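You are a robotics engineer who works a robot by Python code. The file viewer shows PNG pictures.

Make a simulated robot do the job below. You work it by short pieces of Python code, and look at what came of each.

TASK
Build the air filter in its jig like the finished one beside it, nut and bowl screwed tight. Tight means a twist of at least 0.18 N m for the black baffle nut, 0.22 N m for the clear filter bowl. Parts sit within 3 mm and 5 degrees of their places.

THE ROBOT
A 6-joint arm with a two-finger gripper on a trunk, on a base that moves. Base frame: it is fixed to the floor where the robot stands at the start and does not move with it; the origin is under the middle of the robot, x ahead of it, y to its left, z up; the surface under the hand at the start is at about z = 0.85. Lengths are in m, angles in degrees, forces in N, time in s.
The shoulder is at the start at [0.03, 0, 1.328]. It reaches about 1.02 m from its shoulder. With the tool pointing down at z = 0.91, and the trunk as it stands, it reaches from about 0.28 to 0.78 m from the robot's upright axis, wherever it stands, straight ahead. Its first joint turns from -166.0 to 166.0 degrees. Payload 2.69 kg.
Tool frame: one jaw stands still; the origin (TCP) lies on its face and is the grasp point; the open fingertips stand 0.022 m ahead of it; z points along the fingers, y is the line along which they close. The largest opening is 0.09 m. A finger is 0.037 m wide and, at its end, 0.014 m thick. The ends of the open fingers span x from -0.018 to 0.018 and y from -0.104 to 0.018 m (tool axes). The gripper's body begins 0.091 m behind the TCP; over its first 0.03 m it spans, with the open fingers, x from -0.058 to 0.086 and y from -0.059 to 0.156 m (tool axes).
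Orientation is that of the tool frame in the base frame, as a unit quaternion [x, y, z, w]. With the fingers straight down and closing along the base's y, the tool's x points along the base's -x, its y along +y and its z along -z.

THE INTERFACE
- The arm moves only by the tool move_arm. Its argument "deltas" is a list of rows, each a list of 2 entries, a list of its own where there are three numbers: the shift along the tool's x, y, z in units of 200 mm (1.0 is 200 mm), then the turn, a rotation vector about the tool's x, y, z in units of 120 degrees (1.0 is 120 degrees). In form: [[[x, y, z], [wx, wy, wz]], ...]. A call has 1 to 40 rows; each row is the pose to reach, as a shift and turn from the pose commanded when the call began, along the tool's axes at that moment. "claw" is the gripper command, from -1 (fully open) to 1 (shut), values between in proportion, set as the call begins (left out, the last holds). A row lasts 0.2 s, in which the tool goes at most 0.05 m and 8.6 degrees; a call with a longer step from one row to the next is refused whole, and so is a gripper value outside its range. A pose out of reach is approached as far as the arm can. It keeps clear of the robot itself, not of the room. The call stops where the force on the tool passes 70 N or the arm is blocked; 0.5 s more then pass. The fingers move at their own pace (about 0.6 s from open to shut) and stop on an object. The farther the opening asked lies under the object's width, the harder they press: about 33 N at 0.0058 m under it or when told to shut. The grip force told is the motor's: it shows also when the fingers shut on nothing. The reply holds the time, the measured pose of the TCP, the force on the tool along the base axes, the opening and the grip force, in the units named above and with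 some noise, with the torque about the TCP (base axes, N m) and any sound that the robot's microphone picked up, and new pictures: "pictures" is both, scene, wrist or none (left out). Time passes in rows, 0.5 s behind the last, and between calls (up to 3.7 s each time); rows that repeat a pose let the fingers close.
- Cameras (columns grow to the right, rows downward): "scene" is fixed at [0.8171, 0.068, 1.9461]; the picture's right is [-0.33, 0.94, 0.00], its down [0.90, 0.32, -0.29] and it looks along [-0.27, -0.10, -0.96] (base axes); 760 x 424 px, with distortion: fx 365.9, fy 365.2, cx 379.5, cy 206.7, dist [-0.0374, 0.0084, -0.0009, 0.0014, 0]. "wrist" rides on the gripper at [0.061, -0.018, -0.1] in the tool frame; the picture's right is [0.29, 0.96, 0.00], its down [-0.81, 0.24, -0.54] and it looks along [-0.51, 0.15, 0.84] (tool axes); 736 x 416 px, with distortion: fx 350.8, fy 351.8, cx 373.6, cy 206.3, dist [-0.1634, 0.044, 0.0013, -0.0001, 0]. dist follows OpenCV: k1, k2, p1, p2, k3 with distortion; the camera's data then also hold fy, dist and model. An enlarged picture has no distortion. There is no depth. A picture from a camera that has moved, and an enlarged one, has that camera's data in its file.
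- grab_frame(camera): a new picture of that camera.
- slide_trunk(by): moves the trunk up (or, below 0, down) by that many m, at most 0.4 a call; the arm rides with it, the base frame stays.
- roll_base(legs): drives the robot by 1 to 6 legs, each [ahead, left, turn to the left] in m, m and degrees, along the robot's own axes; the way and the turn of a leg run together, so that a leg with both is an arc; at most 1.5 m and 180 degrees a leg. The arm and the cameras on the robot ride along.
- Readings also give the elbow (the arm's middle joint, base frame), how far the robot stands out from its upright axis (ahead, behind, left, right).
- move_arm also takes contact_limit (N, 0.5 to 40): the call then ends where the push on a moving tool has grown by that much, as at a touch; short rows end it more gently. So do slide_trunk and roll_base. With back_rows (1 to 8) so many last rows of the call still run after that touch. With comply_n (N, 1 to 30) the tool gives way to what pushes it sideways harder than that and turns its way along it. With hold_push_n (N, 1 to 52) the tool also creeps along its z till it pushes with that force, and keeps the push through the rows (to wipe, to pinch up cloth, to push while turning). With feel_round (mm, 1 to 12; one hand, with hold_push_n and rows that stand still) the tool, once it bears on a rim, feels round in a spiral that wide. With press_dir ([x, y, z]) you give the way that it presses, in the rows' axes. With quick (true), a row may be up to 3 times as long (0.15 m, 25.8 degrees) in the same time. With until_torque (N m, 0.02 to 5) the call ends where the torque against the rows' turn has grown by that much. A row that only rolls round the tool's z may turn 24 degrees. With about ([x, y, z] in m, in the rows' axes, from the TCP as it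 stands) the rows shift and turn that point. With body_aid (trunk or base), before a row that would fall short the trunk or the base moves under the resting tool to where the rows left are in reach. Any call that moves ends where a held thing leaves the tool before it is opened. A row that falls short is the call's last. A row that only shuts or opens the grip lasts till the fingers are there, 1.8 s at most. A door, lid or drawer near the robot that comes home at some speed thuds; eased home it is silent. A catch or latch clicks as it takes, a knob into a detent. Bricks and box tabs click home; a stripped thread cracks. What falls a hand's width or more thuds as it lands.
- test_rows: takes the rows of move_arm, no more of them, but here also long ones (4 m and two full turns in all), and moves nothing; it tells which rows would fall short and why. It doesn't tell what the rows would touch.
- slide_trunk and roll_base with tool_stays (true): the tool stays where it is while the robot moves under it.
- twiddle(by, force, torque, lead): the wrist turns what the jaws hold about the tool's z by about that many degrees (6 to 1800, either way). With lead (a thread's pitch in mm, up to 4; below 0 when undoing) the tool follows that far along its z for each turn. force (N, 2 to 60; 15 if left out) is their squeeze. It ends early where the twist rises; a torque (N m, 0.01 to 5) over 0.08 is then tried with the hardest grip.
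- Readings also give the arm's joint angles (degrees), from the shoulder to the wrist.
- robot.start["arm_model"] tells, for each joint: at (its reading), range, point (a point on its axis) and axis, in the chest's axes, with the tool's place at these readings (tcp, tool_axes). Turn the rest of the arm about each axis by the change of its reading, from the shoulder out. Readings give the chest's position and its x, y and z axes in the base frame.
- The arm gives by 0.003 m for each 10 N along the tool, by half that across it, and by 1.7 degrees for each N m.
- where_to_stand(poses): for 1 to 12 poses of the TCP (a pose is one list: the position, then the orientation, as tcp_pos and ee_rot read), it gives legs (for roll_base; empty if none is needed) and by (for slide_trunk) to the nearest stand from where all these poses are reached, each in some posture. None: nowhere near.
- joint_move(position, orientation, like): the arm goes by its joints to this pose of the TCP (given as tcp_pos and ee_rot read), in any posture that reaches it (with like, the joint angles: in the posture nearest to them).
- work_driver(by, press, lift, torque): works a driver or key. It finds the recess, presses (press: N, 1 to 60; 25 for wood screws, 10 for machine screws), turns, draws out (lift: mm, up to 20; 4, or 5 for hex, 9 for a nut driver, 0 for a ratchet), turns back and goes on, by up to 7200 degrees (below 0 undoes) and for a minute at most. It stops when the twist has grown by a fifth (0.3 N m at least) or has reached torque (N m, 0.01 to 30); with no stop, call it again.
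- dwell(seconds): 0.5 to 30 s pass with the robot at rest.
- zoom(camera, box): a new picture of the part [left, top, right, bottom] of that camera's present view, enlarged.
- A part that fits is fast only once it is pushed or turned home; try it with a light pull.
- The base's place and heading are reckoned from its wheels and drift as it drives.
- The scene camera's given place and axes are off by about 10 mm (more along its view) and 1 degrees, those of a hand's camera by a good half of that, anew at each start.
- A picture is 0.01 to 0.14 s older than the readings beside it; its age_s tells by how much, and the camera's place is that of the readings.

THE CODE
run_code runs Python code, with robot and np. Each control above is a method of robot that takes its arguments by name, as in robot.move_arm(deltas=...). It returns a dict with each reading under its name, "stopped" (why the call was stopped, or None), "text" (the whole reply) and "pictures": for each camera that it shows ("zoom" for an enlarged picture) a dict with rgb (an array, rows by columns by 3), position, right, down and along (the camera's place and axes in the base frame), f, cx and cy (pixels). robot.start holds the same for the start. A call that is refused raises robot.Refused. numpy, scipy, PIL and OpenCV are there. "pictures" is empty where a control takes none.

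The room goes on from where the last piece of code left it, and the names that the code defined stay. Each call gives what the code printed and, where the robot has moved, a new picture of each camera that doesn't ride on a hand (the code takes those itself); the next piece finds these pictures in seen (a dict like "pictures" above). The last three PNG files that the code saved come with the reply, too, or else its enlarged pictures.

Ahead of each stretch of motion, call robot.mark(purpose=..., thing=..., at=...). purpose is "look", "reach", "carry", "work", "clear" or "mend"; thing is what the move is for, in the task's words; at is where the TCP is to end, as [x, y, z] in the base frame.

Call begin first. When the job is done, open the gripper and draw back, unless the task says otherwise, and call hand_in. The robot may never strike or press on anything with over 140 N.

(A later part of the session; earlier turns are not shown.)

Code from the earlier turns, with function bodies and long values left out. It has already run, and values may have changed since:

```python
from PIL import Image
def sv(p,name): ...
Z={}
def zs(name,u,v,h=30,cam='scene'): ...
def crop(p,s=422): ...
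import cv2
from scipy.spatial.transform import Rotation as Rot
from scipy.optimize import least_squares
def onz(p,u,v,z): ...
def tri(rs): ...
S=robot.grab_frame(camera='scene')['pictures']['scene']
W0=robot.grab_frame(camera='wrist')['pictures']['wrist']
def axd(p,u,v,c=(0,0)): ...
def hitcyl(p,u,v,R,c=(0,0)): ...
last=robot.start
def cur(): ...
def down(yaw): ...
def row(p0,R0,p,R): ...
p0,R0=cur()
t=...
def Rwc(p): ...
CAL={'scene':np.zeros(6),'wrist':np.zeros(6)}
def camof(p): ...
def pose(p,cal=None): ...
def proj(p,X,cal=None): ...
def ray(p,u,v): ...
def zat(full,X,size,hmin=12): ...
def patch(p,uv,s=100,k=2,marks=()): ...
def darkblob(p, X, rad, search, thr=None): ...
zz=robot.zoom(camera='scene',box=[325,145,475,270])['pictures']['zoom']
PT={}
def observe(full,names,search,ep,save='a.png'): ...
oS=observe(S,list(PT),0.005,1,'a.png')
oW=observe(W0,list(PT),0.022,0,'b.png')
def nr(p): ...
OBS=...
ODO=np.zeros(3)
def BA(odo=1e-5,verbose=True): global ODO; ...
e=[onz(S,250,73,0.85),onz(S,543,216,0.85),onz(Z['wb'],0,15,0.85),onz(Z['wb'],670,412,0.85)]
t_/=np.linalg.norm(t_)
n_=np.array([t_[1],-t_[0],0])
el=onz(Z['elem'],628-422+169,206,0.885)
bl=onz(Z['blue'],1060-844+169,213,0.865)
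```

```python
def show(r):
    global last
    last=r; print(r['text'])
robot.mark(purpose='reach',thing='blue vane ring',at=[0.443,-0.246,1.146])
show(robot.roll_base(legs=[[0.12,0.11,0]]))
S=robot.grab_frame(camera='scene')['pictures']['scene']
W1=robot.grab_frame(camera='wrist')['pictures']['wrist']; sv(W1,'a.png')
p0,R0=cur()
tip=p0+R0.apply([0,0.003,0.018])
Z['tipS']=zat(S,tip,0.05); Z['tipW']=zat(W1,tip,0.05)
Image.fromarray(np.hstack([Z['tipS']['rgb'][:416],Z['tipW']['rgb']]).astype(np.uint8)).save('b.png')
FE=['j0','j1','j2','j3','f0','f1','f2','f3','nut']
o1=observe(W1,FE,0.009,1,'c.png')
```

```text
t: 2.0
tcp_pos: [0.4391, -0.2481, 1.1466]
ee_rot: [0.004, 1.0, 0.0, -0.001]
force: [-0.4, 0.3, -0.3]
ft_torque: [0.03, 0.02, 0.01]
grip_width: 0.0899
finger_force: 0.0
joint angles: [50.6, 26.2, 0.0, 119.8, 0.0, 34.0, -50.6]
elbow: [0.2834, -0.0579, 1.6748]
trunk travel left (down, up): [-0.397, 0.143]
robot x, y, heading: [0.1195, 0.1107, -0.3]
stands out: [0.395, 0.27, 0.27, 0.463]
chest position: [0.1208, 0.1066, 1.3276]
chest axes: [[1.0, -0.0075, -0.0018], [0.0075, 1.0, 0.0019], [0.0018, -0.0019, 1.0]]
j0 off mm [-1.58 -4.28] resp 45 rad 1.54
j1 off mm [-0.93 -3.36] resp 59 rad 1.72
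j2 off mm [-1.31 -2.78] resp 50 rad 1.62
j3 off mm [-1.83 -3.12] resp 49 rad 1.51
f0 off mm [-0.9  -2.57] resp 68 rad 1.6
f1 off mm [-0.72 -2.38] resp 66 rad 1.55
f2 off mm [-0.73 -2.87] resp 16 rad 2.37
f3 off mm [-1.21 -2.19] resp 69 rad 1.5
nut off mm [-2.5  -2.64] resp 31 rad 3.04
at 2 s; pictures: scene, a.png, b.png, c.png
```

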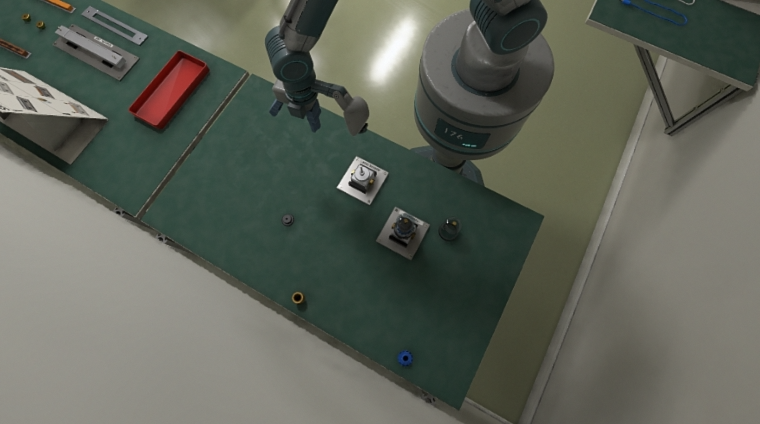

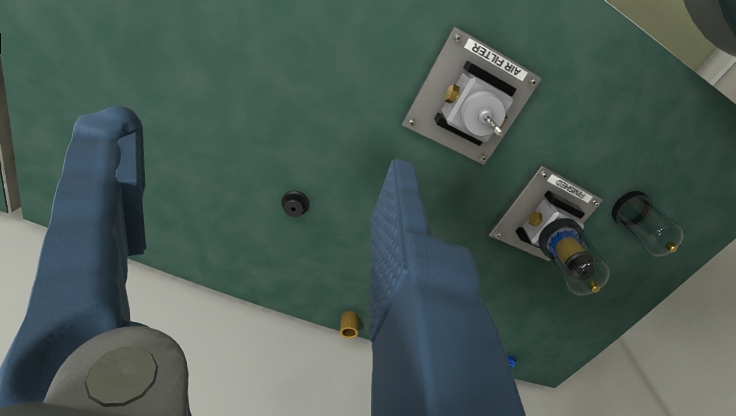

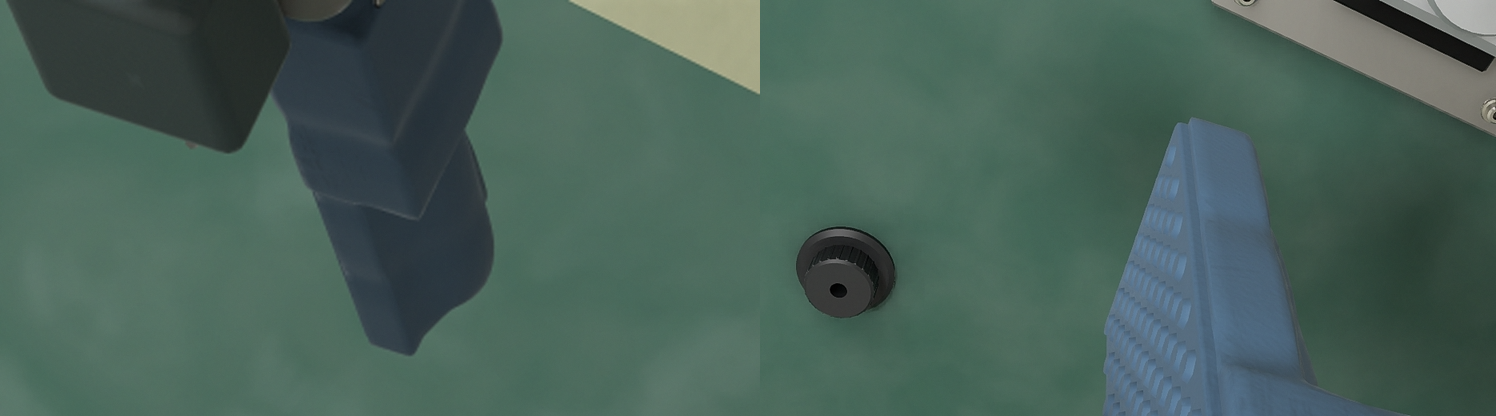

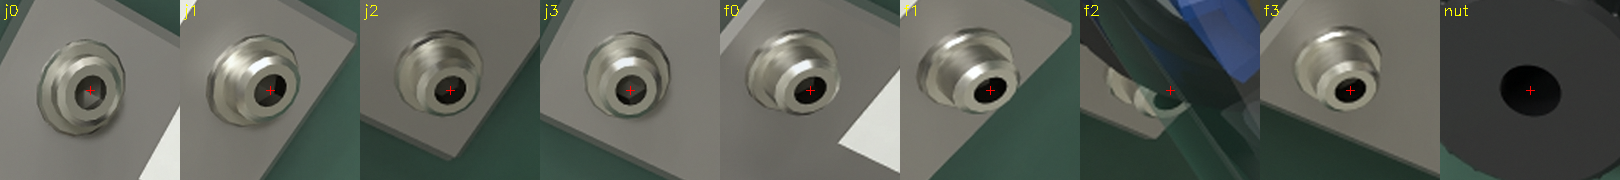

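```python
OBS+=[o_ for o_ in o1 if o_[0]!='f2']
for o_ in o1[:4]: print(o_[1]['position'],o_[1]['along'],o_[1]['right'])
print(last['tcp_pos'],last['ee_rot'])
BA(odo=0.003)
Z['w1jig']=zat(W1,PT['stud']-[0,0,0.035],0.07); Z['w1fin']=zat(W1,PT['dF']-[0,0,0.05],0.11); Z['w1el']=zat(W1,el-[0,0,0.015],0.06); Z['w1bowl']=zat(W1,PT['dB']-[0,0,0.045],0.11); Z['w1nut']=zat(W1,PT['nut']-[0,0,0.005],0.05)
sv(Z['w1jig'],'a.png')
Image.fromarray(np.hstack([Z['w1fin']['rgb'],Z['w1bowl']['rgb']]).astype(np.uint8)).save('b.png')
Image.fromarray(np.hstack([Z['w1el']['rgb'],Z['w1nut']['rgb']]).astype(np.uint8)).save('c.png')
```

```text
[ 0.3777 -0.2651  1.2483] [ 0.5131  0.1538 -0.8445] [-0.2821  0.9594  0.0033]
[ 0.3777 -0.2651  1.2483] [ 0.5131  0.1538 -0.8445] [-0.2821  0.9594  0.0033]
[ 0.3777 -0.2651  1.2483] [ 0.5131  0.1538 -0.8445] [-0.2821  0.9594  0.0033]
[ 0.3777 -0.2651  1.2483] [ 0.5131  0.1538 -0.8445] [-0.2821  0.9594  0.0033]
[0.4391, -0.2481, 1.1466] [0.004, 1.0, 0.0, -0.001]
scene [-0.8782  6.948  16.9546] [ 0.3667 -0.382  -0.3661]
wrist [ 0.3628 -0.3976 -7.6442] [ 0.3412 -0.247  -0.0534] sd [4.4792 4.4019 6.0405] [0.1697 0.2594 0.3278]
odo [0.0017 0.0015 0.0011]
dB [0.5112 0.1722 0.9478] [5.6 6.2 4.7]
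dF [0.562  0.0449 0.9981] [5.3 5.2 4.5]
f0 [0.5021 0.0031 0.8626] [5.3 5.2 5. ]
f1 [0.5181 0.1035 0.8626] [5.5 5.8 5. ]
f2 [0.6223 0.0869 0.8626] [5.6 5.7 5. ]
f3 [ 0.6064 -0.0133  0.8627] [5.4 5.2 5. ]
j0 [ 0.3838 -0.1697  0.8626] [5.4 4.8 5. ]
j1 [ 0.3999 -0.0694  0.8626] [5.4 4.9 5. ]
j2 [ 0.5041 -0.0859  0.8626] [5.2 4.8 5. ]
j3 [ 0.4882 -0.1862  0.8626] [5.2 4.7 5. ]
nut [ 0.6418 -0.2991  0.8652] [5.5 5.  5. ]
stud [ 0.444  -0.1276  0.9643] [5.1 4.6 4.6]
rms 0.059441848333756694 []
at 2 s; pictures: a.png, b.png, c.png
```

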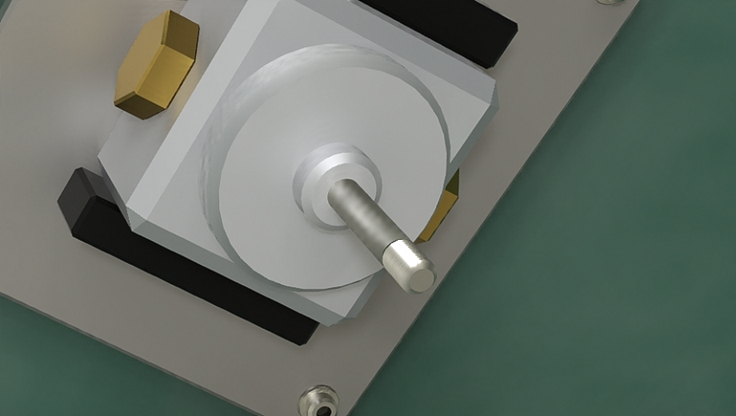

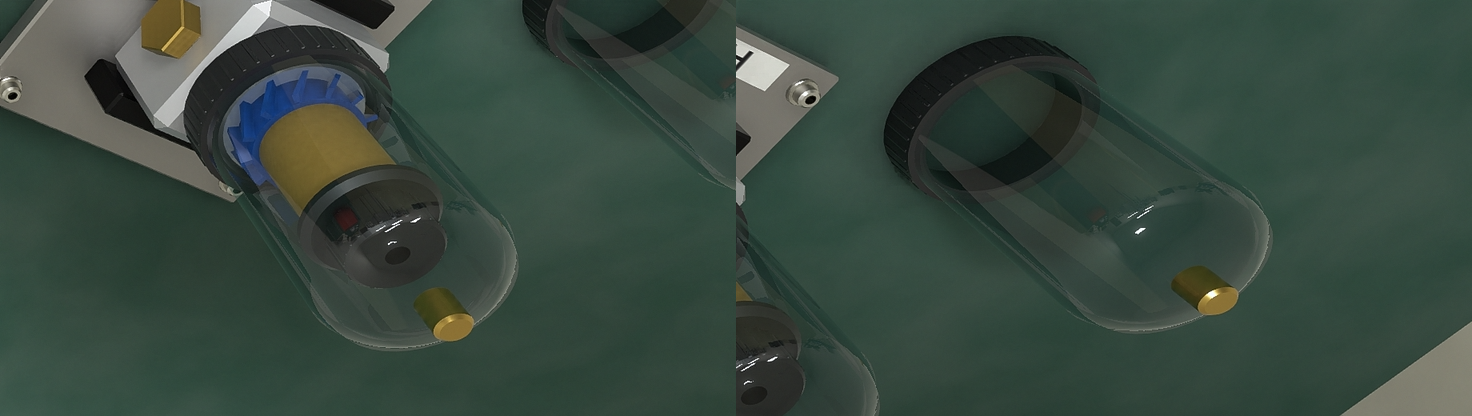

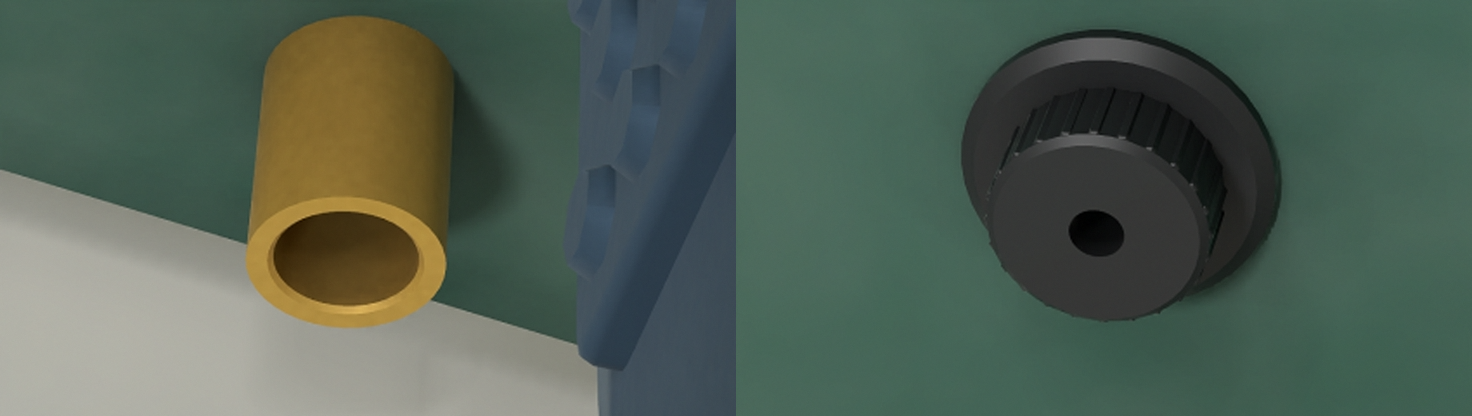

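```python
PT['el']=el.copy()
OBS+=[('stud',nr(Z['w1jig']),np.array([421.5,280.5]),1),('dF',nr(Z['w1fin']),np.array([454.,327.5]),1),('dB',nr(Z['w1bowl']),np.array([1218.5-736,301.5]),1),
      ('el',nr(Z['w1el']),np.array([346.,261.]),1),('el',nr(Z['elem']),np.array([628.5-422+169,207.]),1)]
BA(odo=0.003)
def circ(p,uvs,c,r0=0.02,z0=0.9,free=False,r=None,z=None):
    def f(x):
        cc=x[2:4] if free else np.array(c[:2]); rr=x[0] if r is None else r; zz=x[1] if z is None else z
        return np.r_[[np.linalg.norm(onz(p,*uv,zz)[:2]-cc)-rr for uv in uvs],(x-x0)*1e-4]*1000
    x0=np.array([r0 if r is None else r,z0 if z is None else z,c[0],c[1]]); s=least_squares(f,x0,x_scale=0.001); return s.x,np.abs(s.fun).max().round(2)
P=Z['w1el'];c=PT['el']
print('el top out',circ(P,[(246,263),(446,261),(346,196),(346,328)],c))
print('el top in',circ(P,[(273,258),(419,258),(346,211),(346,305)],c))
print('el bottom',circ(P,[(358,15),(300,28),(420,31)],c,r=0.0155))
P=Z['w1nut'];c=PT['nut']
print('nut top',circ(P,[(992-736,225),(1200-736,240),(1090-736,145),(1104-736,320)],c))
print('nut grip top',circ(P,[(987-736,222),(1209-736,235),(1095-736,134)],c))
print('nut grip bottom',circ(P,[(1105-736,87),(1226-736,195)],c))
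print('nut flange',circ(P,[(961-736,155),(1276-736,180),(1105-736,37)],c))
print('nut bottom',circ(P,[(1281-736,175),(1105-736,29)],c))
P=Z['w1jig'];c=PT['stud']
print('thread top',circ(P,[(219,190),(447,165),(320,66),(325,288)],c))
print('thread bottom',circ(P,[(201,175),(315,44),(236,82)],c))
print('boss bottom',circ(P,[(293,186),(335,142),(305,155)],c))
print('boss chamfer',circ(P,[(300,190),(340,151),(382,188),(340,231)],c))
print('stud thread start',circ(P,[(384,257),(402,239)],c,r=0.003))
P=Z['w1bowl'];c=PT['dB']
print('ring bottom',circ(P,[(884-736,135),(1010-736,36),(940-736,57),(900-736,92)],c))
print('ring top',circ(P,[(910-736,160),(1040-736,56),(1099-736,100),(960-736,82)],c))
print('bowl side',[axd(P,u-736,v,c[:2]) for u,v in [(1000,252),(1080,315),(1160,125),(1245,190)]])
P=Z['w1fin'];c=PT['dF']
print('fin ring bottom',circ(P,[(185,120),(300,25),(225,50)],c))
print('fin flange',circ(P,[(300,225),(385,166),(442,205),(330,183)],c))
print('fin el bottom',circ(P,[(259,150),(315,103),(278,117)],c,r=0.0155))
print('fin nut top',axd(P,397,256,c[:2]))
x,e_=tri([ray(Z['tipS'],370,343),ray(Z['tipW'],1177-760,124)]);print(R0.inv().apply(x-p0),e_)
```

```text
scene [-0.4955  6.8912 17.3933] [ 0.3697 -0.4181 -0.3597]
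wrist [ 0.1303 -0.458  -7.6348] [ 0.3329 -0.2541 -0.0413] sd [4.4164 4.3496 5.9881] [0.1397 0.2547 0.326 ]
odo [0.0017 0.0014 0.0009]
dB [0.5112 0.1718 0.948 ] [5.6 6.  4.7]
dF [0.5619 0.0446 0.9982] [5.3 5.1 4.5]
el [ 0.8445 -0.1716  0.8834] [6.4 5.1 5. ]
f0 [0.5022 0.0028 0.8628] [5.3 5.  4.9]
f1 [0.5181 0.1031 0.8628] [5.5 5.7 4.9]
f2 [0.6223 0.0865 0.8628] [5.6 5.6 4.9]
f3 [ 0.6065 -0.0137  0.8629] [5.4 5.  4.9]
j0 [ 0.3839 -0.1699  0.8627] [5.3 4.6 4.9]
j1 [ 0.4    -0.0697  0.8627] [5.3 4.8 4.9]
j2 [ 0.5042 -0.0862  0.8628] [5.2 4.7 4.9]
j3 [ 0.4883 -0.1865  0.8628] [5.1 4.6 4.9]
nut [ 0.6417 -0.2994  0.8654] [5.4 4.9 5. ]
stud [ 0.444  -0.1279  0.9644] [5.1 4.5 4.6]
rms 0.06002380480157137 []
el top out (array([ 0.4805,  1.2545,  0.8445, -0.1716]), np.float64(0.05))
el top in (array([ 0.4805,  1.2545,  0.8445, -0.1716]), np.float64(0.05))
el bottom (array([ 0.0155,  0.8503,  0.8445, -0.1716]), np.float64(0.17))
nut top (array([ 0.2704,  1.2545,  0.6417, -0.2994]), np.float64(0.04))
nut grip top (array([ 0.0134,  0.8644,  0.6417, -0.2994]), np.float64(0.01))
nut grip bottom (array([ 0.0137,  0.8538,  0.6417, -0.2994]), np.float64(0.0))
nut flange (array([ 0.0194,  0.8515,  0.6417, -0.2994]), np.float64(0.08))
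nut bottom (array([ 0.02  ,  0.8506,  0.6417, -0.2994]), np.float64(0.0))
thread top (array([ 0.0217,  0.9098,  0.444 , -0.1279]), np.float64(0.46))
thread bottom (array([ 0.0207,  0.8904,  0.444 , -0.1279]), np.float64(0.09))
boss bottom (array([ 0.0068,  0.9081,  0.444 , -0.1279]), np.float64(0.01))
boss chamfer (array([ 0.0077,  0.9166,  0.444 , -0.1279]), np.float64(0.08))
stud thread start (array([ 0.003 ,  0.9443,  0.444 , -0.1279]), np.float64(0.07))
ring bottom (array([0.0279, 0.8479, 0.5112, 0.1718]), np.float64(0.14))
ring top (array([0.0284, 0.8618, 0.5112, 0.1718]), np.float64(0.3))
bowl side [(array([0.5366, 0.1621, 0.898 ]), np.float64(0.027184651574423624)), (array([0.5351, 0.1628, 0.9297]), np.float64(0.025488326477127614)), (array([0.4846, 0.1785, 0.8949]), np.float64(0.027433558984633694)), (array([0.4859, 0.1782, 0.9267]), np.float64(0.026142366601044537))]
fin ring bottom (array([0.0281, 0.8987, 0.5619, 0.0446]), np.float64(0.05))
fin flange (array([0.0196, 0.9562, 0.5619, 0.0446]), np.float64(0.53))
fin el bottom (array([0.0155, 0.8976, 0.5619, 0.0446]), np.float64(7.25))
fin nut top (array([0.5621, 0.0445, 0.9714]), np.float64(0.00021343169704537805))
[-0.0054  0.0038  0.0488] [0.0081, 0.0081]
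at 2 s; pictures: none, as the robot has not moved
```

```python
def circ(p,uvs,c,r0=0.02,z0=None,free=False,r=None,z=None):
    z0=c[2] if z0 is None else z0
    x0=np.array([r0 if r is None else r,z0 if z is None else z,c[0],c[1]]); h=pose(p)[0][2]
    def f(x):
        cc=x[2:4] if free else np.array(c[:2]); rr=x[0] if r is None else r; zz=x[1] if z is None else z
        return np.r_[[(np.linalg.norm(onz(p,*uv,zz)[:2]-cc)-rr)*(h-z0)/(h-zz) for uv in uvs],(x-x0)*1e-3]*1000
    s=least_squares(f,x0,x_scale=0.001); return s.x,float(np.abs(s.fun).max().round(2))
P=Z['w1el'];c=PT['el']
print('el top out',circ(P,[(246,263),(446,261),(346,196),(346,328)],c))
print('el top in',circ(P,[(273,258),(419,258),(346,211),(346,305)],c))
P=Z['w1nut'];c=PT['nut']
print('nut top',circ(P,[(992-736,225),(1200-736,240),(1090-736,145),(1104-736,320)],c))
print('nut bottom',circ(P,[(1281-736,175),(1105-736,29)],c,r=0.0194))
P=Z['w1fin'];c=PT['dF']
print('fin el bottom',circ(P,[(259,150),(315,103),(278,117)],c,r=0.0155,z0=0.92))
P=Z['wjig2'];c=Rot.from_rotvec([0,0,ODO[2]]).apply(PT['stud'])+[ODO[0],ODO[1],0]
print('thread top',circ(P,[(241,180),(470,160),(360,90),(330,270),(420,235)],c,z0=0.91))
print('boss',circ(P,[(320,190),(360,153),(400,172)],c,z0=0.91),circ(P,[(331,205),(375,173),(411,200),(365,234)],c,z0=0.915))
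print('thread start',axd(P,446,327,c[:2]))
P=Z['blue'];c=np.r_[onz(P,1060-844+169,213,0.865)]
print(c)
ob=169-844
print('blue hole',circ(P,[(1030+ob,213),(1089+ob,213),(1060+ob,184),(1060+ob,243)],c,free=True,z=0.865))
print('blue collar',circ(P,[(1019+ob,213),(1101+ob,213),(1060+ob,172),(1060+ob,255)],c,free=True,z=0.865))
print('blue disc',circ(P,[(994+ob,213),(1124+ob,213),(1060+ob,141),(1060+ob,284)],c,free=True,z=0.86))
print('blue vanes',circ(P,[(981+ob,211),(1137+ob,217),(1060+ob,130),(1057+ob,298)],c,free=True,z=0.86))
def intool(p,u,v,z,p0,R0):
    o,d=ray(p,u,v); o=R0.inv().apply(o-p0); d=R0.inv().apply(d); return o+d*(z-o[2])/d[2]
for uv in [(1177-760,124),(1191-760,118),(1247-760,133)]: print('W',intool(Z['tipW'],*uv,0.022,p0,R0))
for uv in [(370,343),(411,355)]: print('S',intool(Z['tipS'],*uv,0.022,p0,R0))
```

```text
el top out (array([ 0.015 ,  0.8837,  0.8445, -0.1716]), 0.14)
el top in (array([ 0.0108,  0.883 ,  0.8445, -0.1716]), 0.08)
nut top (array([ 0.0126,  0.8656,  0.6417, -0.2994]), 0.04)
nut bottom (array([ 0.0194,  0.8493,  0.6417, -0.2994]), 0.38)
fin el bottom (array([0.0155, 0.9216, 0.5619, 0.0446]), 0.49)
thread top (array([ 0.0218,  0.9093,  0.4459, -0.126 ]), 0.91)
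boss (array([ 0.0076,  0.9112,  0.4459, -0.126 ]), 0.08) (array([ 0.0074,  0.9173,  0.4459, -0.126 ]), 0.24)
thread start (array([ 0.4461, -0.1262,  0.9536]), np.float64(0.00026261903818315603))
[0.8933 0.1637 0.865 ]
blue hole (array([0.0074, 0.865 , 0.8934, 0.1636]), 0.29)
blue collar (array([0.0104, 0.865 , 0.8934, 0.1637]), 0.33)
blue disc (array([0.0172, 0.86  , 0.8935, 0.1638]), 0.17)
blue vanes (array([0.0205, 0.86  , 0.8939, 0.164 ]), 0.01)
W [0.0107 0.0055 0.022 ]
W [0.0119 0.0068 0.022 ]
W [0.012  0.0138 0.022 ]
S [-0.0214  0.0073  0.022 ]
S [-0.0212  0.0146  0.022 ]
at 2 s; pictures: none, as the robot has not moved
```

```python
from scipy.spatial.transform import Slerp
from scipy.interpolate import PchipInterpolator
def claw(w): return float(np.clip(1-2*w/0.09,-1,1))
def plan(wps,step=0.04,astep=7.5,ease=True,start=None):
    p0,R0=cur() if start is None else start
    Ps=[p0]+[np.array(w[0],float) for w in wps]; Rs=[R0]+[w[1] for w in wps]
    L=[0]
    for i in range(1,len(Ps)):
        L.append(L[-1]+max(np.linalg.norm(Ps[i]-Ps[i-1])/step,np.degrees((Rs[i-1].inv()*Rs[i]).magnitude())/astep,1e-3))
    f=PchipInterpolator(L,np.array(Ps)); g=Slerp(L,Rot.concatenate(Rs))
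    n=max(1,int(np.ceil(L[-1])))
    while True:
        w=np.ones(n)
        if ease and n>=4: w[0]=0.55;w[-1]=0.35;w[-2]=0.75
        s=np.minimum(np.cumsum(w)/w.sum()*L[-1],L[-1]); PP=np.vstack([p0,f(s)]); RR=g(np.r_[0,s])
        if np.linalg.norm(np.diff(PP,axis=0),axis=1).max()<=min(0.049,step*1.2) and np.degrees((RR[:-1].inv()*RR[1:]).magnitude()).max()<=8.4: break
        n+=1
    return [row(p0,R0,PP[i],RR[i]) for i in range(1,n+1)]
def brief(r):
    global last
    last=r
    p,R=cur(); y=R.apply([0,1,0]); z=R.apply([0,0,1])
    print('t',r['t'],'p',p,'yaw',round(float(np.degrees(np.arctan2(-y[0],y[1]))),2),'lean',np.degrees(z[:2]).round(2),'F',r['force'],'T',r['ft_torque'],'w',r['grip_width'],r['finger_force'],'J',r['joint angles'],'stopped',r['stopped'])
    known=('t:','tcp_pos','ee_rot','force:','ft_torque:','grip_width','finger_force','joint angles','elbow','trunk travel','robot x','stands out','chest')
    for l in r['text'].split('\n'):
        if not l.startswith(known): print('  >',l)
    return r
def go(wps,w=None,step=0.04,astep=7.5,**kw):
    rows=plan(wps,step,astep)
    t=robot.test_rows(deltas=rows)
    if 'every row' not in t['text']: raise RuntimeError(t['text'])
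    if w is not None: kw['claw']=claw(w)
    return brief(robot.move_arm(deltas=rows,**kw))
def wr(name='a.png'):
    p=robot.grab_frame(camera='wrist')['pictures']['wrist']
    if name: sv(p,name)
    return p
p0,R0=cur()
print(robot.test_rows(deltas=[row(p0,R0,[0.874,0.165,0.872],down(92))])['text'])
robot.mark(purpose='reach',thing='blue vane ring',at=[0.87,0.163,0.874])
go([([0.60,-0.10,1.10],down(60))],w=0.058)
W2=wr()
o2=observe(W2,['j1','j2','f0','f1','f2','f3'],0.009,1,'c.png')
Z['w2dF']=zat(W2,PT['dF'],0.04);Z['w2dB']=zat(W2,PT['dB'],0.04)
Image.fromarray(np.hstack([Z[k]['rgb'] for k in ['w2dF','w2dB'] if Z[k] is not None]).astype(np.uint8)).save('b.png')
```

```text
every row is in reach
t 5.0 p [ 0.5992 -0.0965  1.1013] yaw 60.0 lean [0.04 0.16] F [0.0, -0.6, -0.5] T [0.01, 0.0, 0.04] w 0.0581 0.1 J [24.2, 34.5, 0.0, 114.0, 0.2, 31.4, -84.7] stopped None
  > joints allow a turn about the tool's z of: [250.0, -80.0]
j1 off mm [5.28 2.51] resp 78 rad 1.62
j2 off mm [6.   2.15] resp 54 rad 1.47
f0 off mm [5.68 2.16] resp 72 rad 1.61
f1 off mm [5.65 1.88] resp 58 rad 1.5
f2 off mm [1.99 2.89] resp 8 rad 1.72
f3 off mm [6.05 1.97] resp 55 rad 1.59
at 5 s; pictures: scene, a.png, c.png, b.png
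```

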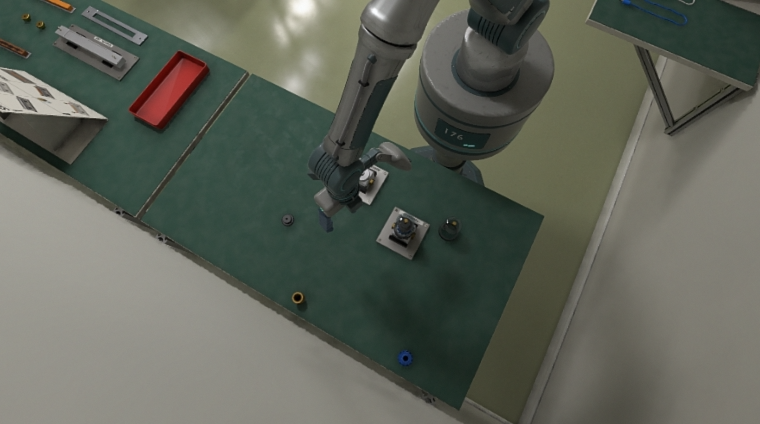

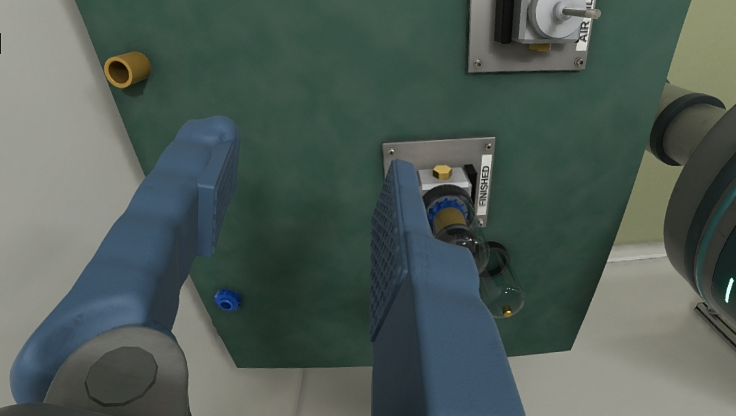

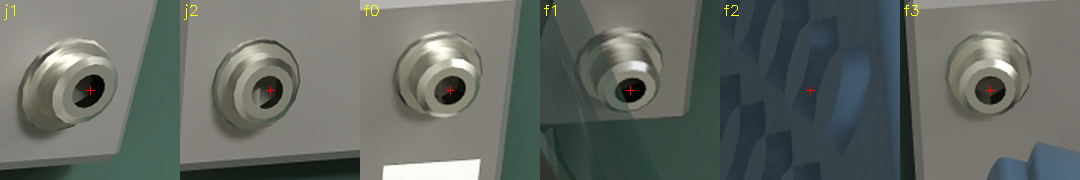

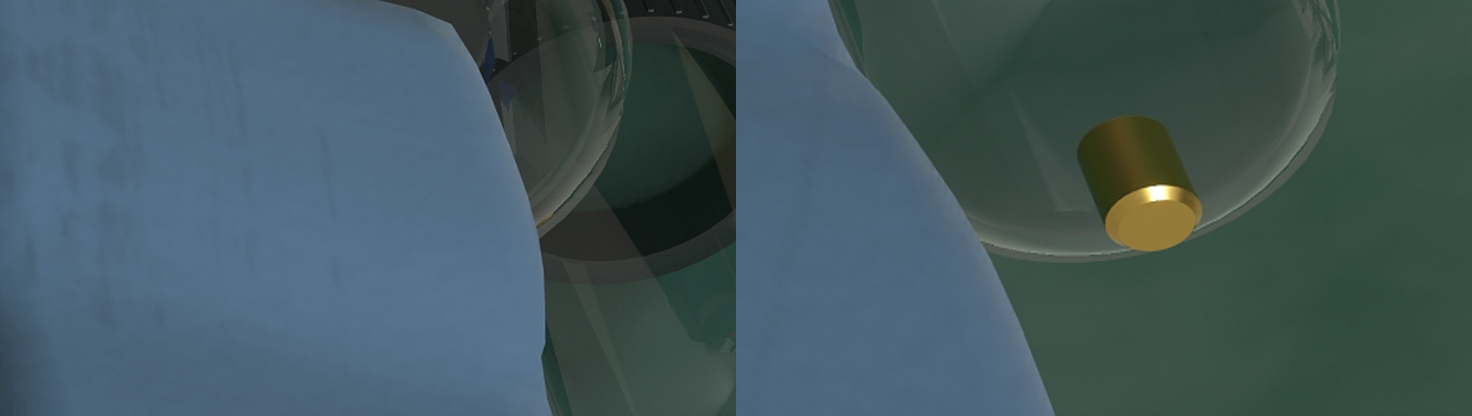

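```python
OBS+=[o_ for o_ in o2 if o_[0] not in ('f2','j2')]+[('dB',nr(Z['w2dB']),np.array([1153.-736,225.]),1)]
BA(odo=0.003)
PT['blue']=np.array([0.8934,0.1636,0.865])
Z['w2st']=zat(W2,PT['stud'],0.02);Z['w2el']=zat(W2,PT['el'],0.045);Z['w2bl']=zat(W2,PT['blue']-[0,0,0.008],0.05);Z['w2fin']=zat(W2,PT['dF']-[0,0,0.08],0.05)
def two(a,b,name): Image.fromarray(np.hstack([a['rgb'][:416],b['rgb'][:416]]).astype(np.uint8)).save(name)
two(Z['w2st'],Z['w2el'],'a.png');two(Z['w2bl'],Z['w2fin'],'b.png')
Z['w2mf']=robot.zoom(camera='wrist',box=[150,100,300,260])['pictures']['zoom']
p0,R0=cur();S=robot.grab_frame(camera='scene')['pictures']['scene']
Z['s2mf']=zat(S,p0+R0.apply([0,-0.045,0.0]),0.08); two(Z['w2mf'],Z['s2mf'],'c.png')
print(last['text'])
```

```text
scene [-0.7877  2.456  21.2996] [ 0.489  -0.4194 -0.4605]
wrist [ -0.8092  -4.6238 -10.7344] [ 0.3902 -0.139  -0.0879] sd [2.1908 2.8189 4.6451] [0.1112 0.2194 0.3174]
odo [0.0011 0.0012 0.001 ]
dB [0.505  0.1688 0.9495] [1.6 2.  4.7]
dF [0.5559 0.042  0.9993] [1.5 1.3 4.7]
el [ 0.8376 -0.173   0.8844] [3.9 3.2 4.9]
f0 [0.4961 0.0002 0.8645] [0.9 0.8 4.9]
f1 [0.5118 0.1002 0.8645] [1.3 1.5 4.9]
f2 [0.6157 0.0838 0.8645] [2.  1.9 4.9]
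f3 [ 0.6    -0.0162  0.8645] [1.7 1.4 4.9]
j0 [ 0.3785 -0.1722  0.8644] [1.  1.3 4.9]
j1 [ 0.3943 -0.0723  0.8645] [0.5 0.5 4.9]
j2 [ 0.4982 -0.0885  0.8645] [0.9 0.9 4.9]
j3 [ 0.4825 -0.1885  0.8644] [1.2 1.5 4.9]
nut [ 0.6357 -0.3008  0.8667] [2.7 2.9 4.9]
stud [ 0.4385 -0.1302  0.9657] [0.8 1.  4.7]
rms 0.0728182669390037 []
t: 5.0
tcp_pos: [0.5992, -0.0965, 1.1013]
ee_rot: [-0.5, 0.866, 0.001, 0.001]
force: [0.0, -0.6, -0.5]
ft_torque: [0.01, 0.0, 0.04]
grip_width: 0.0581
finger_force: 0.1
joint angles: [24.2, 34.5, 0.0, 114.0, 0.2, 31.4, -84.7]
elbow: [0.3884, 0.0016, 1.6392]
joints allow a turn about the tool's z of: [250.0, -80.0]
trunk travel left (down, up): [-0.397, 0.143]
robot x, y, heading: [0.1194, 0.1106, -0.3]
stands out: [0.556, 0.27, 0.27, 0.287]
chest position: [0.1218, 0.1077, 1.3281]
chest axes: [[1.0, -0.0075, -0.0028], [0.0075, 1.0, 0.001], [0.0028, -0.0011, 1.0]]
at 5 s; pictures: a.png, b.png, c.png
```

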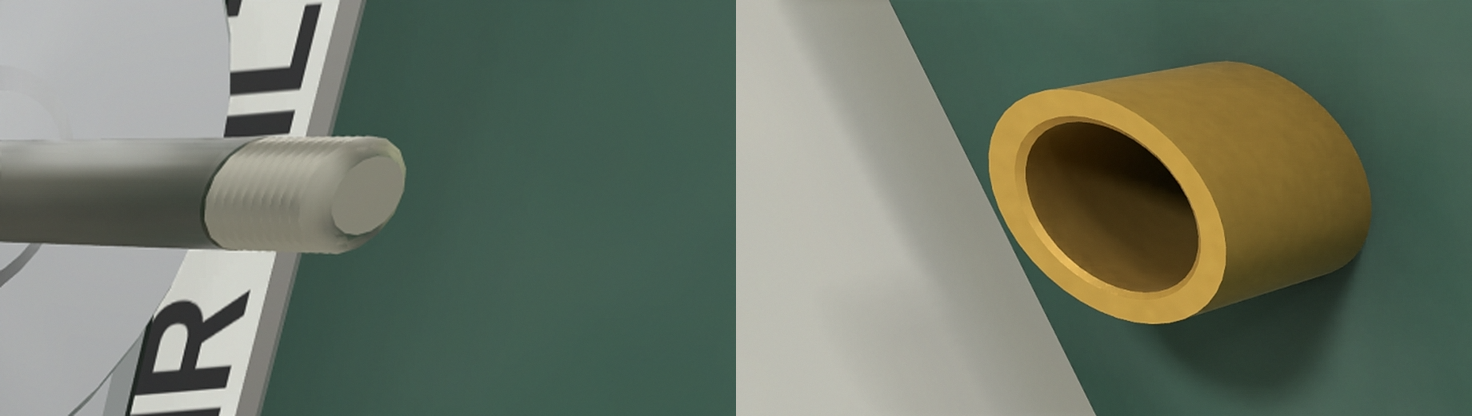

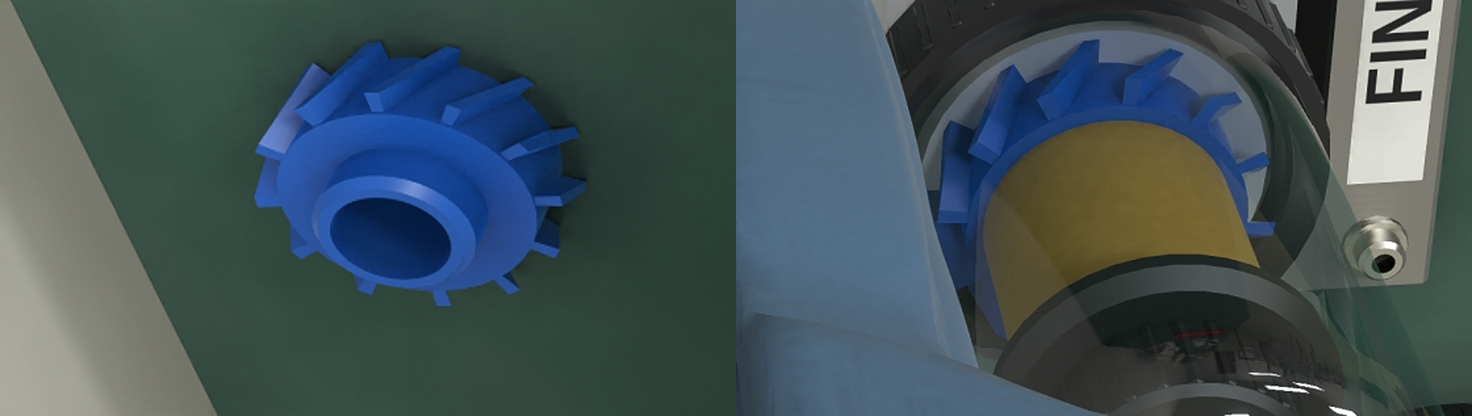

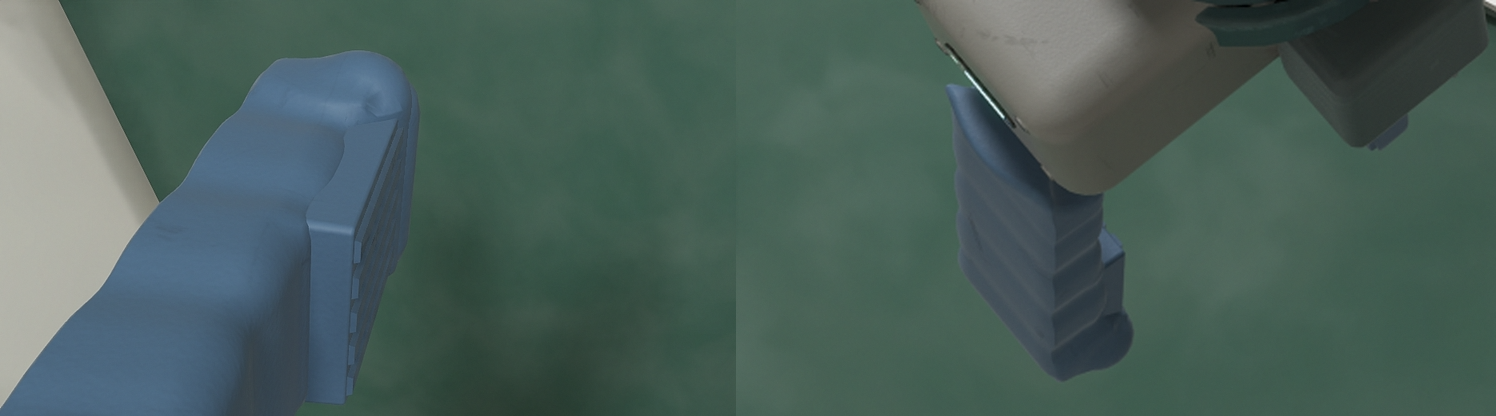

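```python
def cen(p,uvs,c):
    x,e=circ(p,uvs,c,free=True,z=c[2],r0=0.01); print('  r',x[0].round(4),'err',e); return proj(p,np.array([x[2],x[3],c[2]]))
OBS+=[('stud',nr(Z['w2st']),np.array([366.,195.]),1),
 ('el',nr(Z['w2el']),cen(Z['w2el'],[(989-736,160),(1060-736,88),(1226-736,250),(1155-736,324)],PT['el']),1),
 ('blue',nr(Z['w2bl']),cen(Z['w2bl'],[(329,230),(380,198),(451,248),(402,279)],PT['blue']),1),
 ('blue',nr(Z['blue']),np.array([1059.7+ob,213.3]),1)]
BA(odo=0.003)
P=Z['w2bl'];c=PT['blue']
print('collar',circ(P,[(313,222),(380,176),(474,245)],c),circ(P,[(395,146),(487,215),(345,160)],c,r=0.0103))
print('disc',circ(P,[(276,185),(385,112),(537,220),(430,290)],c))
print('bottom',circ(P,[(415,57),(480,67),(545,115)],c,r=0.0168))
P=Z['w2el'];c=PT['el'];print('el bottom',circ(P,[(1371-736,205),(1300-736,90),(1240-736,62)],c,r=0.015))
def intoolx(p,u,v,x,p0,R0):
    o,d=ray(p,u,v); o=R0.inv().apply(o-p0); d=R0.inv().apply(d); return o+d*(x-o[0])/d[0]
for uv in [(275,61),(360,50),(398,120),(356,236),(310,225)]: print('Wm',uv,intoolx(Z['w2mf'],*uv,0.018,p0,R0))
for uv in [(1062-736,380),(1115-736,368),(1124-736,252)]: print('Sm',uv,intoolx(Z['s2mf'],*uv,-0.018,p0,R0))
p1=np.array([0.4391,-0.2481,1.1466]);R1=Rot.from_quat([0.004,1,0,-0.001])
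for uv in [(1177-760,124),(1191-760,118),(1247-760,133)]: print('W',intool(Z['tipW'],*uv,0.022,p1,R1),intoolx(Z['tipW'],*uv,0.018,p1,R1))
for uv in [(370,343),(411,355)]: print('S',intool(Z['tipS'],*uv,0.022,p1,R1),intoolx(Z['tipS'],*uv,-0.018,p1,R1))
for uv in [(78,118),(120,106)]: print('Wopen',intoolx(W1,*uv,0.018,p1,R1))
```

```text
r 0.0149 err 0.07
  r 0.0078 err 0.05
scene [-1.5694  2.592  21.0121] [ 0.4931 -0.3813 -0.4552]
wrist [ -1.1193  -4.1667 -10.7544] [ 0.4555 -0.1191 -0.09  ] sd [2.0699 2.729  4.456 ] [0.0739 0.2115 0.3155]
odo [0.0011 0.0011 0.001 ]
blue [0.8859 0.161  0.8668] [4.1 3.6 4.9]
dB [0.5051 0.1688 0.9493] [1.6 1.8 4.7]
dF [0.556  0.0419 0.9992] [1.4 1.3 4.7]
el [ 0.8376 -0.1732  0.884 ] [3.6 3.1 4.8]
f0 [0.4961 0.0002 0.8643] [0.8 0.8 4.8]
f1 [0.5119 0.1003 0.8644] [1.3 1.4 4.8]
f2 [0.6158 0.0838 0.8643] [1.9 1.8 4.8]
f3 [ 0.6001 -0.0162  0.8643] [1.6 1.4 4.8]
j0 [ 0.3785 -0.1723  0.8643] [1.  1.2 4.8]
j1 [ 0.3943 -0.0723  0.8643] [0.4 0.4 4.8]
j2 [ 0.4982 -0.0886  0.8643] [0.9 0.9 4.8]
j3 [ 0.4825 -0.1886  0.8643] [1.2 1.4 4.8]
nut [ 0.6357 -0.3009  0.8666] [2.6 2.7 4.9]
stud [ 0.4385 -0.1304  0.9658] [0.8 0.9 4.7]
rms 0.08638576271585498 []
collar (array([0.0104, 0.8655, 0.8859, 0.161 ]), 0.04) (array([0.0103, 0.8603, 0.8859, 0.161 ]), 0.15)
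disc (array([0.017 , 0.8607, 0.8859, 0.161 ]), 0.11)
bottom (array([0.0168, 0.8503, 0.8859, 0.161 ]), 0.42)
el bottom (array([ 0.015 ,  0.8505,  0.8376, -0.1732]), 0.14)
Wm (275, 61) [ 0.018  -0.0702 -0.0022]
Wm (360, 50) [ 0.018  -0.0638  0.0087]
Wm (398, 120) [ 0.018  -0.0522 -0.0094]
Wm (356, 236) [ 0.018  -0.0468 -0.0364]
Wm (310, 225) [ 0.018  -0.0512 -0.0365]
Sm (326, 380) [-0.018  -0.0744  0.0061]
Sm (379, 368) [-0.018  -0.0643  0.0235]
Sm (388, 252) [-0.018  -0.0523 -0.0362]
W [0.0151 0.0032 0.022 ] [0.018  0.0019 0.0151]
W [0.0163 0.0045 0.022 ] [0.018  0.0037 0.0179]
W [0.0164 0.0116 0.022 ] [0.018  0.0106 0.0181]
S [-0.0161  0.0048  0.022 ] [-0.018   0.0065  0.0177]
S [-0.0158  0.0121  0.022 ] [-0.018   0.014   0.0171]
Wopen [ 0.018  -0.0996 -0.0143]
Wopen [ 0.018  -0.0957  0.0011]
at 5 s; pictures: none, as the robot has not moved
```

```python
def sym(pw,uw,ps,us,p0,R0):
    o,d=ray(pw,*uw); a=(R0.inv().apply(o-p0),R0.inv().apply(d))
    o,d=ray(ps,*us); m=np.array([-1,1,1]); b=(R0.inv().apply(o-p0)*m,R0.inv().apply(d)*m)
    return tri([a,b]),a[1],b[1]
print('outer tip',sym(Z['w2mf'],(275,61),Z['s2mf'],(1062-736,380),p0,R0))
print('pad top',sym(Z['w2mf'],(354,232),Z['s2mf'],(1123-736,252),p0,R0))
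print('ridge1',sym(Z['w2mf'],(240,113),Z['s2mf'],(1053-736,352),p0,R0))
Z['w2mf2']=robot.zoom(camera='wrist',box=[170,108,260,195])['pictures']['zoom'];sv(Z['w2mf2'],'a.png')
Z['s2mf2']=zat(S,p0+R0.apply([-0.018,-0.06,0.0]),0.03,hmin=8)
a=np.clip(np.asarray(Z['s2mf2']['rgb']).astype(float)*2.0-30,0,255).astype(np.uint8);Image.fromarray(a).save('b.png')
a=np.clip(patch(Z['grip'],(280,290),110,3).astype(float)*1.8,0,255).astype(np.uint8);Image.fromarray(a).save('c.png')
```

```text
outer tip ((array([ 0.0166, -0.0739,  0.0049]), [0.0018, 0.0018]), array([-0.3907, -0.3839,  0.8366]), array([-0.2691,  0.0351,  0.9625]))
pad top ((array([ 0.0143, -0.0508, -0.0283]), [0.0016, 0.0016]), array([-0.5401, -0.2821,  0.7929]), array([-0.2822,  0.0636,  0.9572]))
ridge1 ((array([ 0.0148, -0.0721, -0.0085]), [0.002, 0.002]), array([-0.4402, -0.4019,  0.8029]), array([-0.275 ,  0.0375,  0.9607]))
at 5 s; pictures: a.png, b.png, c.png
```

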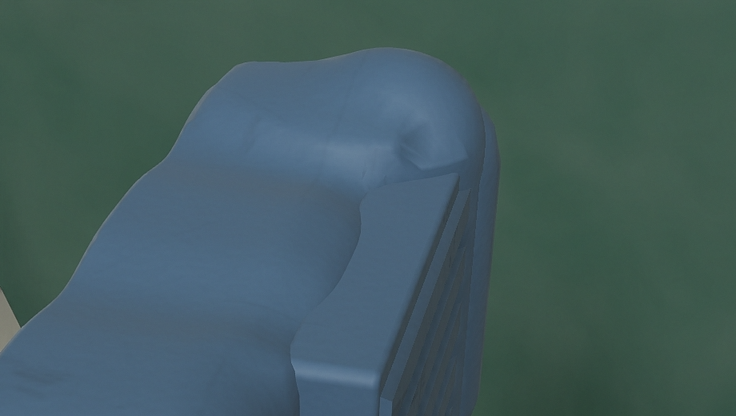

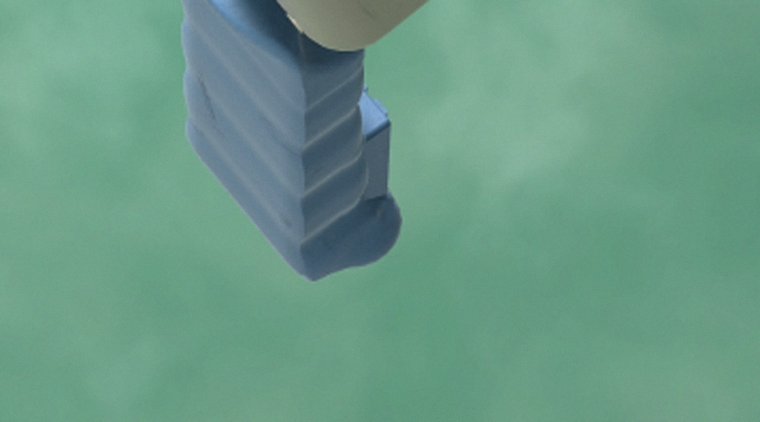

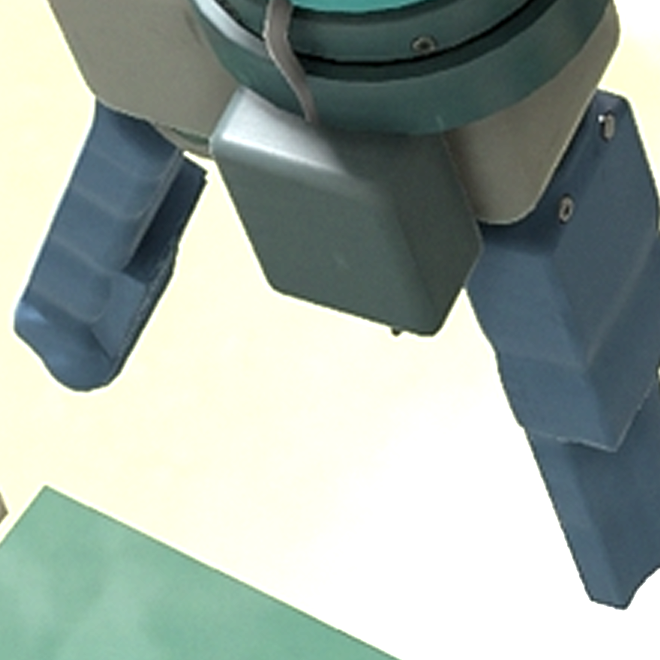

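```python
print('fixed tip',sym(Z['tipW'],(1177-760,124),Z['tipW'],(1104-760,333),p1,R1)[0])
print('moving pad top',sym(Z['w2mf'],(355,234),Z['w2mf'],(346,403),p0,R0)[0])
print('moving pad low',sym(Z['w2mf'],(403,130),Z['w2mf'],(397,270),p0,R0)[0])
print('moving round',sym(Z['w2mf'],(419,100),Z['w2mf'],(407,243),p0,R0)[0])
Z['w2ff']=robot.zoom(camera='wrist',box=[340,150,450,350])['pictures']['zoom']
Z['w2mf3']=robot.zoom(camera='wrist',box=[195,165,255,260])['pictures']['zoom']
def br(a,k=1.6): return np.clip(np.asarray(a).astype(float)*k,0,255).astype(np.uint8)
Image.fromarray(br(patch(Z['w2ff'],(368,208),208,2))).save('a.png')
Image.fromarray(br(patch(Z['w2mf'],(330,208),208,2))).save('b.png')
Image.fromarray(br(Z['w2mf3']['rgb'])).save('c.png')
ps=np.array(robot.start['tcp_pos'])-[ODO[0],ODO[1],0];Rs=Rot.from_quat(robot.start['ee_rot'])
def g2(u,v): return (u/3+170,v/3+180)
for n,uv in dict(fin=(592,601),fout=(625,608),mout=(15,327),mtip=(85,390),min=(120,370),padtop=(206,175)).items():
    print(n,intoolx(Z['grip'],*g2(*uv),-0.0165,ps,Rs))
```

```text
fixed tip (array([0.0156, 0.0031, 0.0208]), [0.0001, 0.0001])
moving pad top (array([ 0.0126, -0.0498, -0.0281]), [0.0001, 0.0001])
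moving pad low (array([ 0.0118, -0.054 ,  0.0006]), [0.0004, 0.0004])
moving round (array([ 0.0126, -0.0552,  0.0096]), [0.0001, 0.0001])
fin [-0.0165  0.0051  0.0213]
fout [-0.0165  0.0122  0.0202]
mout [-0.0165 -0.1033 -0.0101]
mtip [-0.0165 -0.094   0.0034]
min [-0.0165 -0.0831 -0.0068]
padtop [-0.0165 -0.0425 -0.0736]
at 5 s; pictures: a.png, b.png, c.png
```

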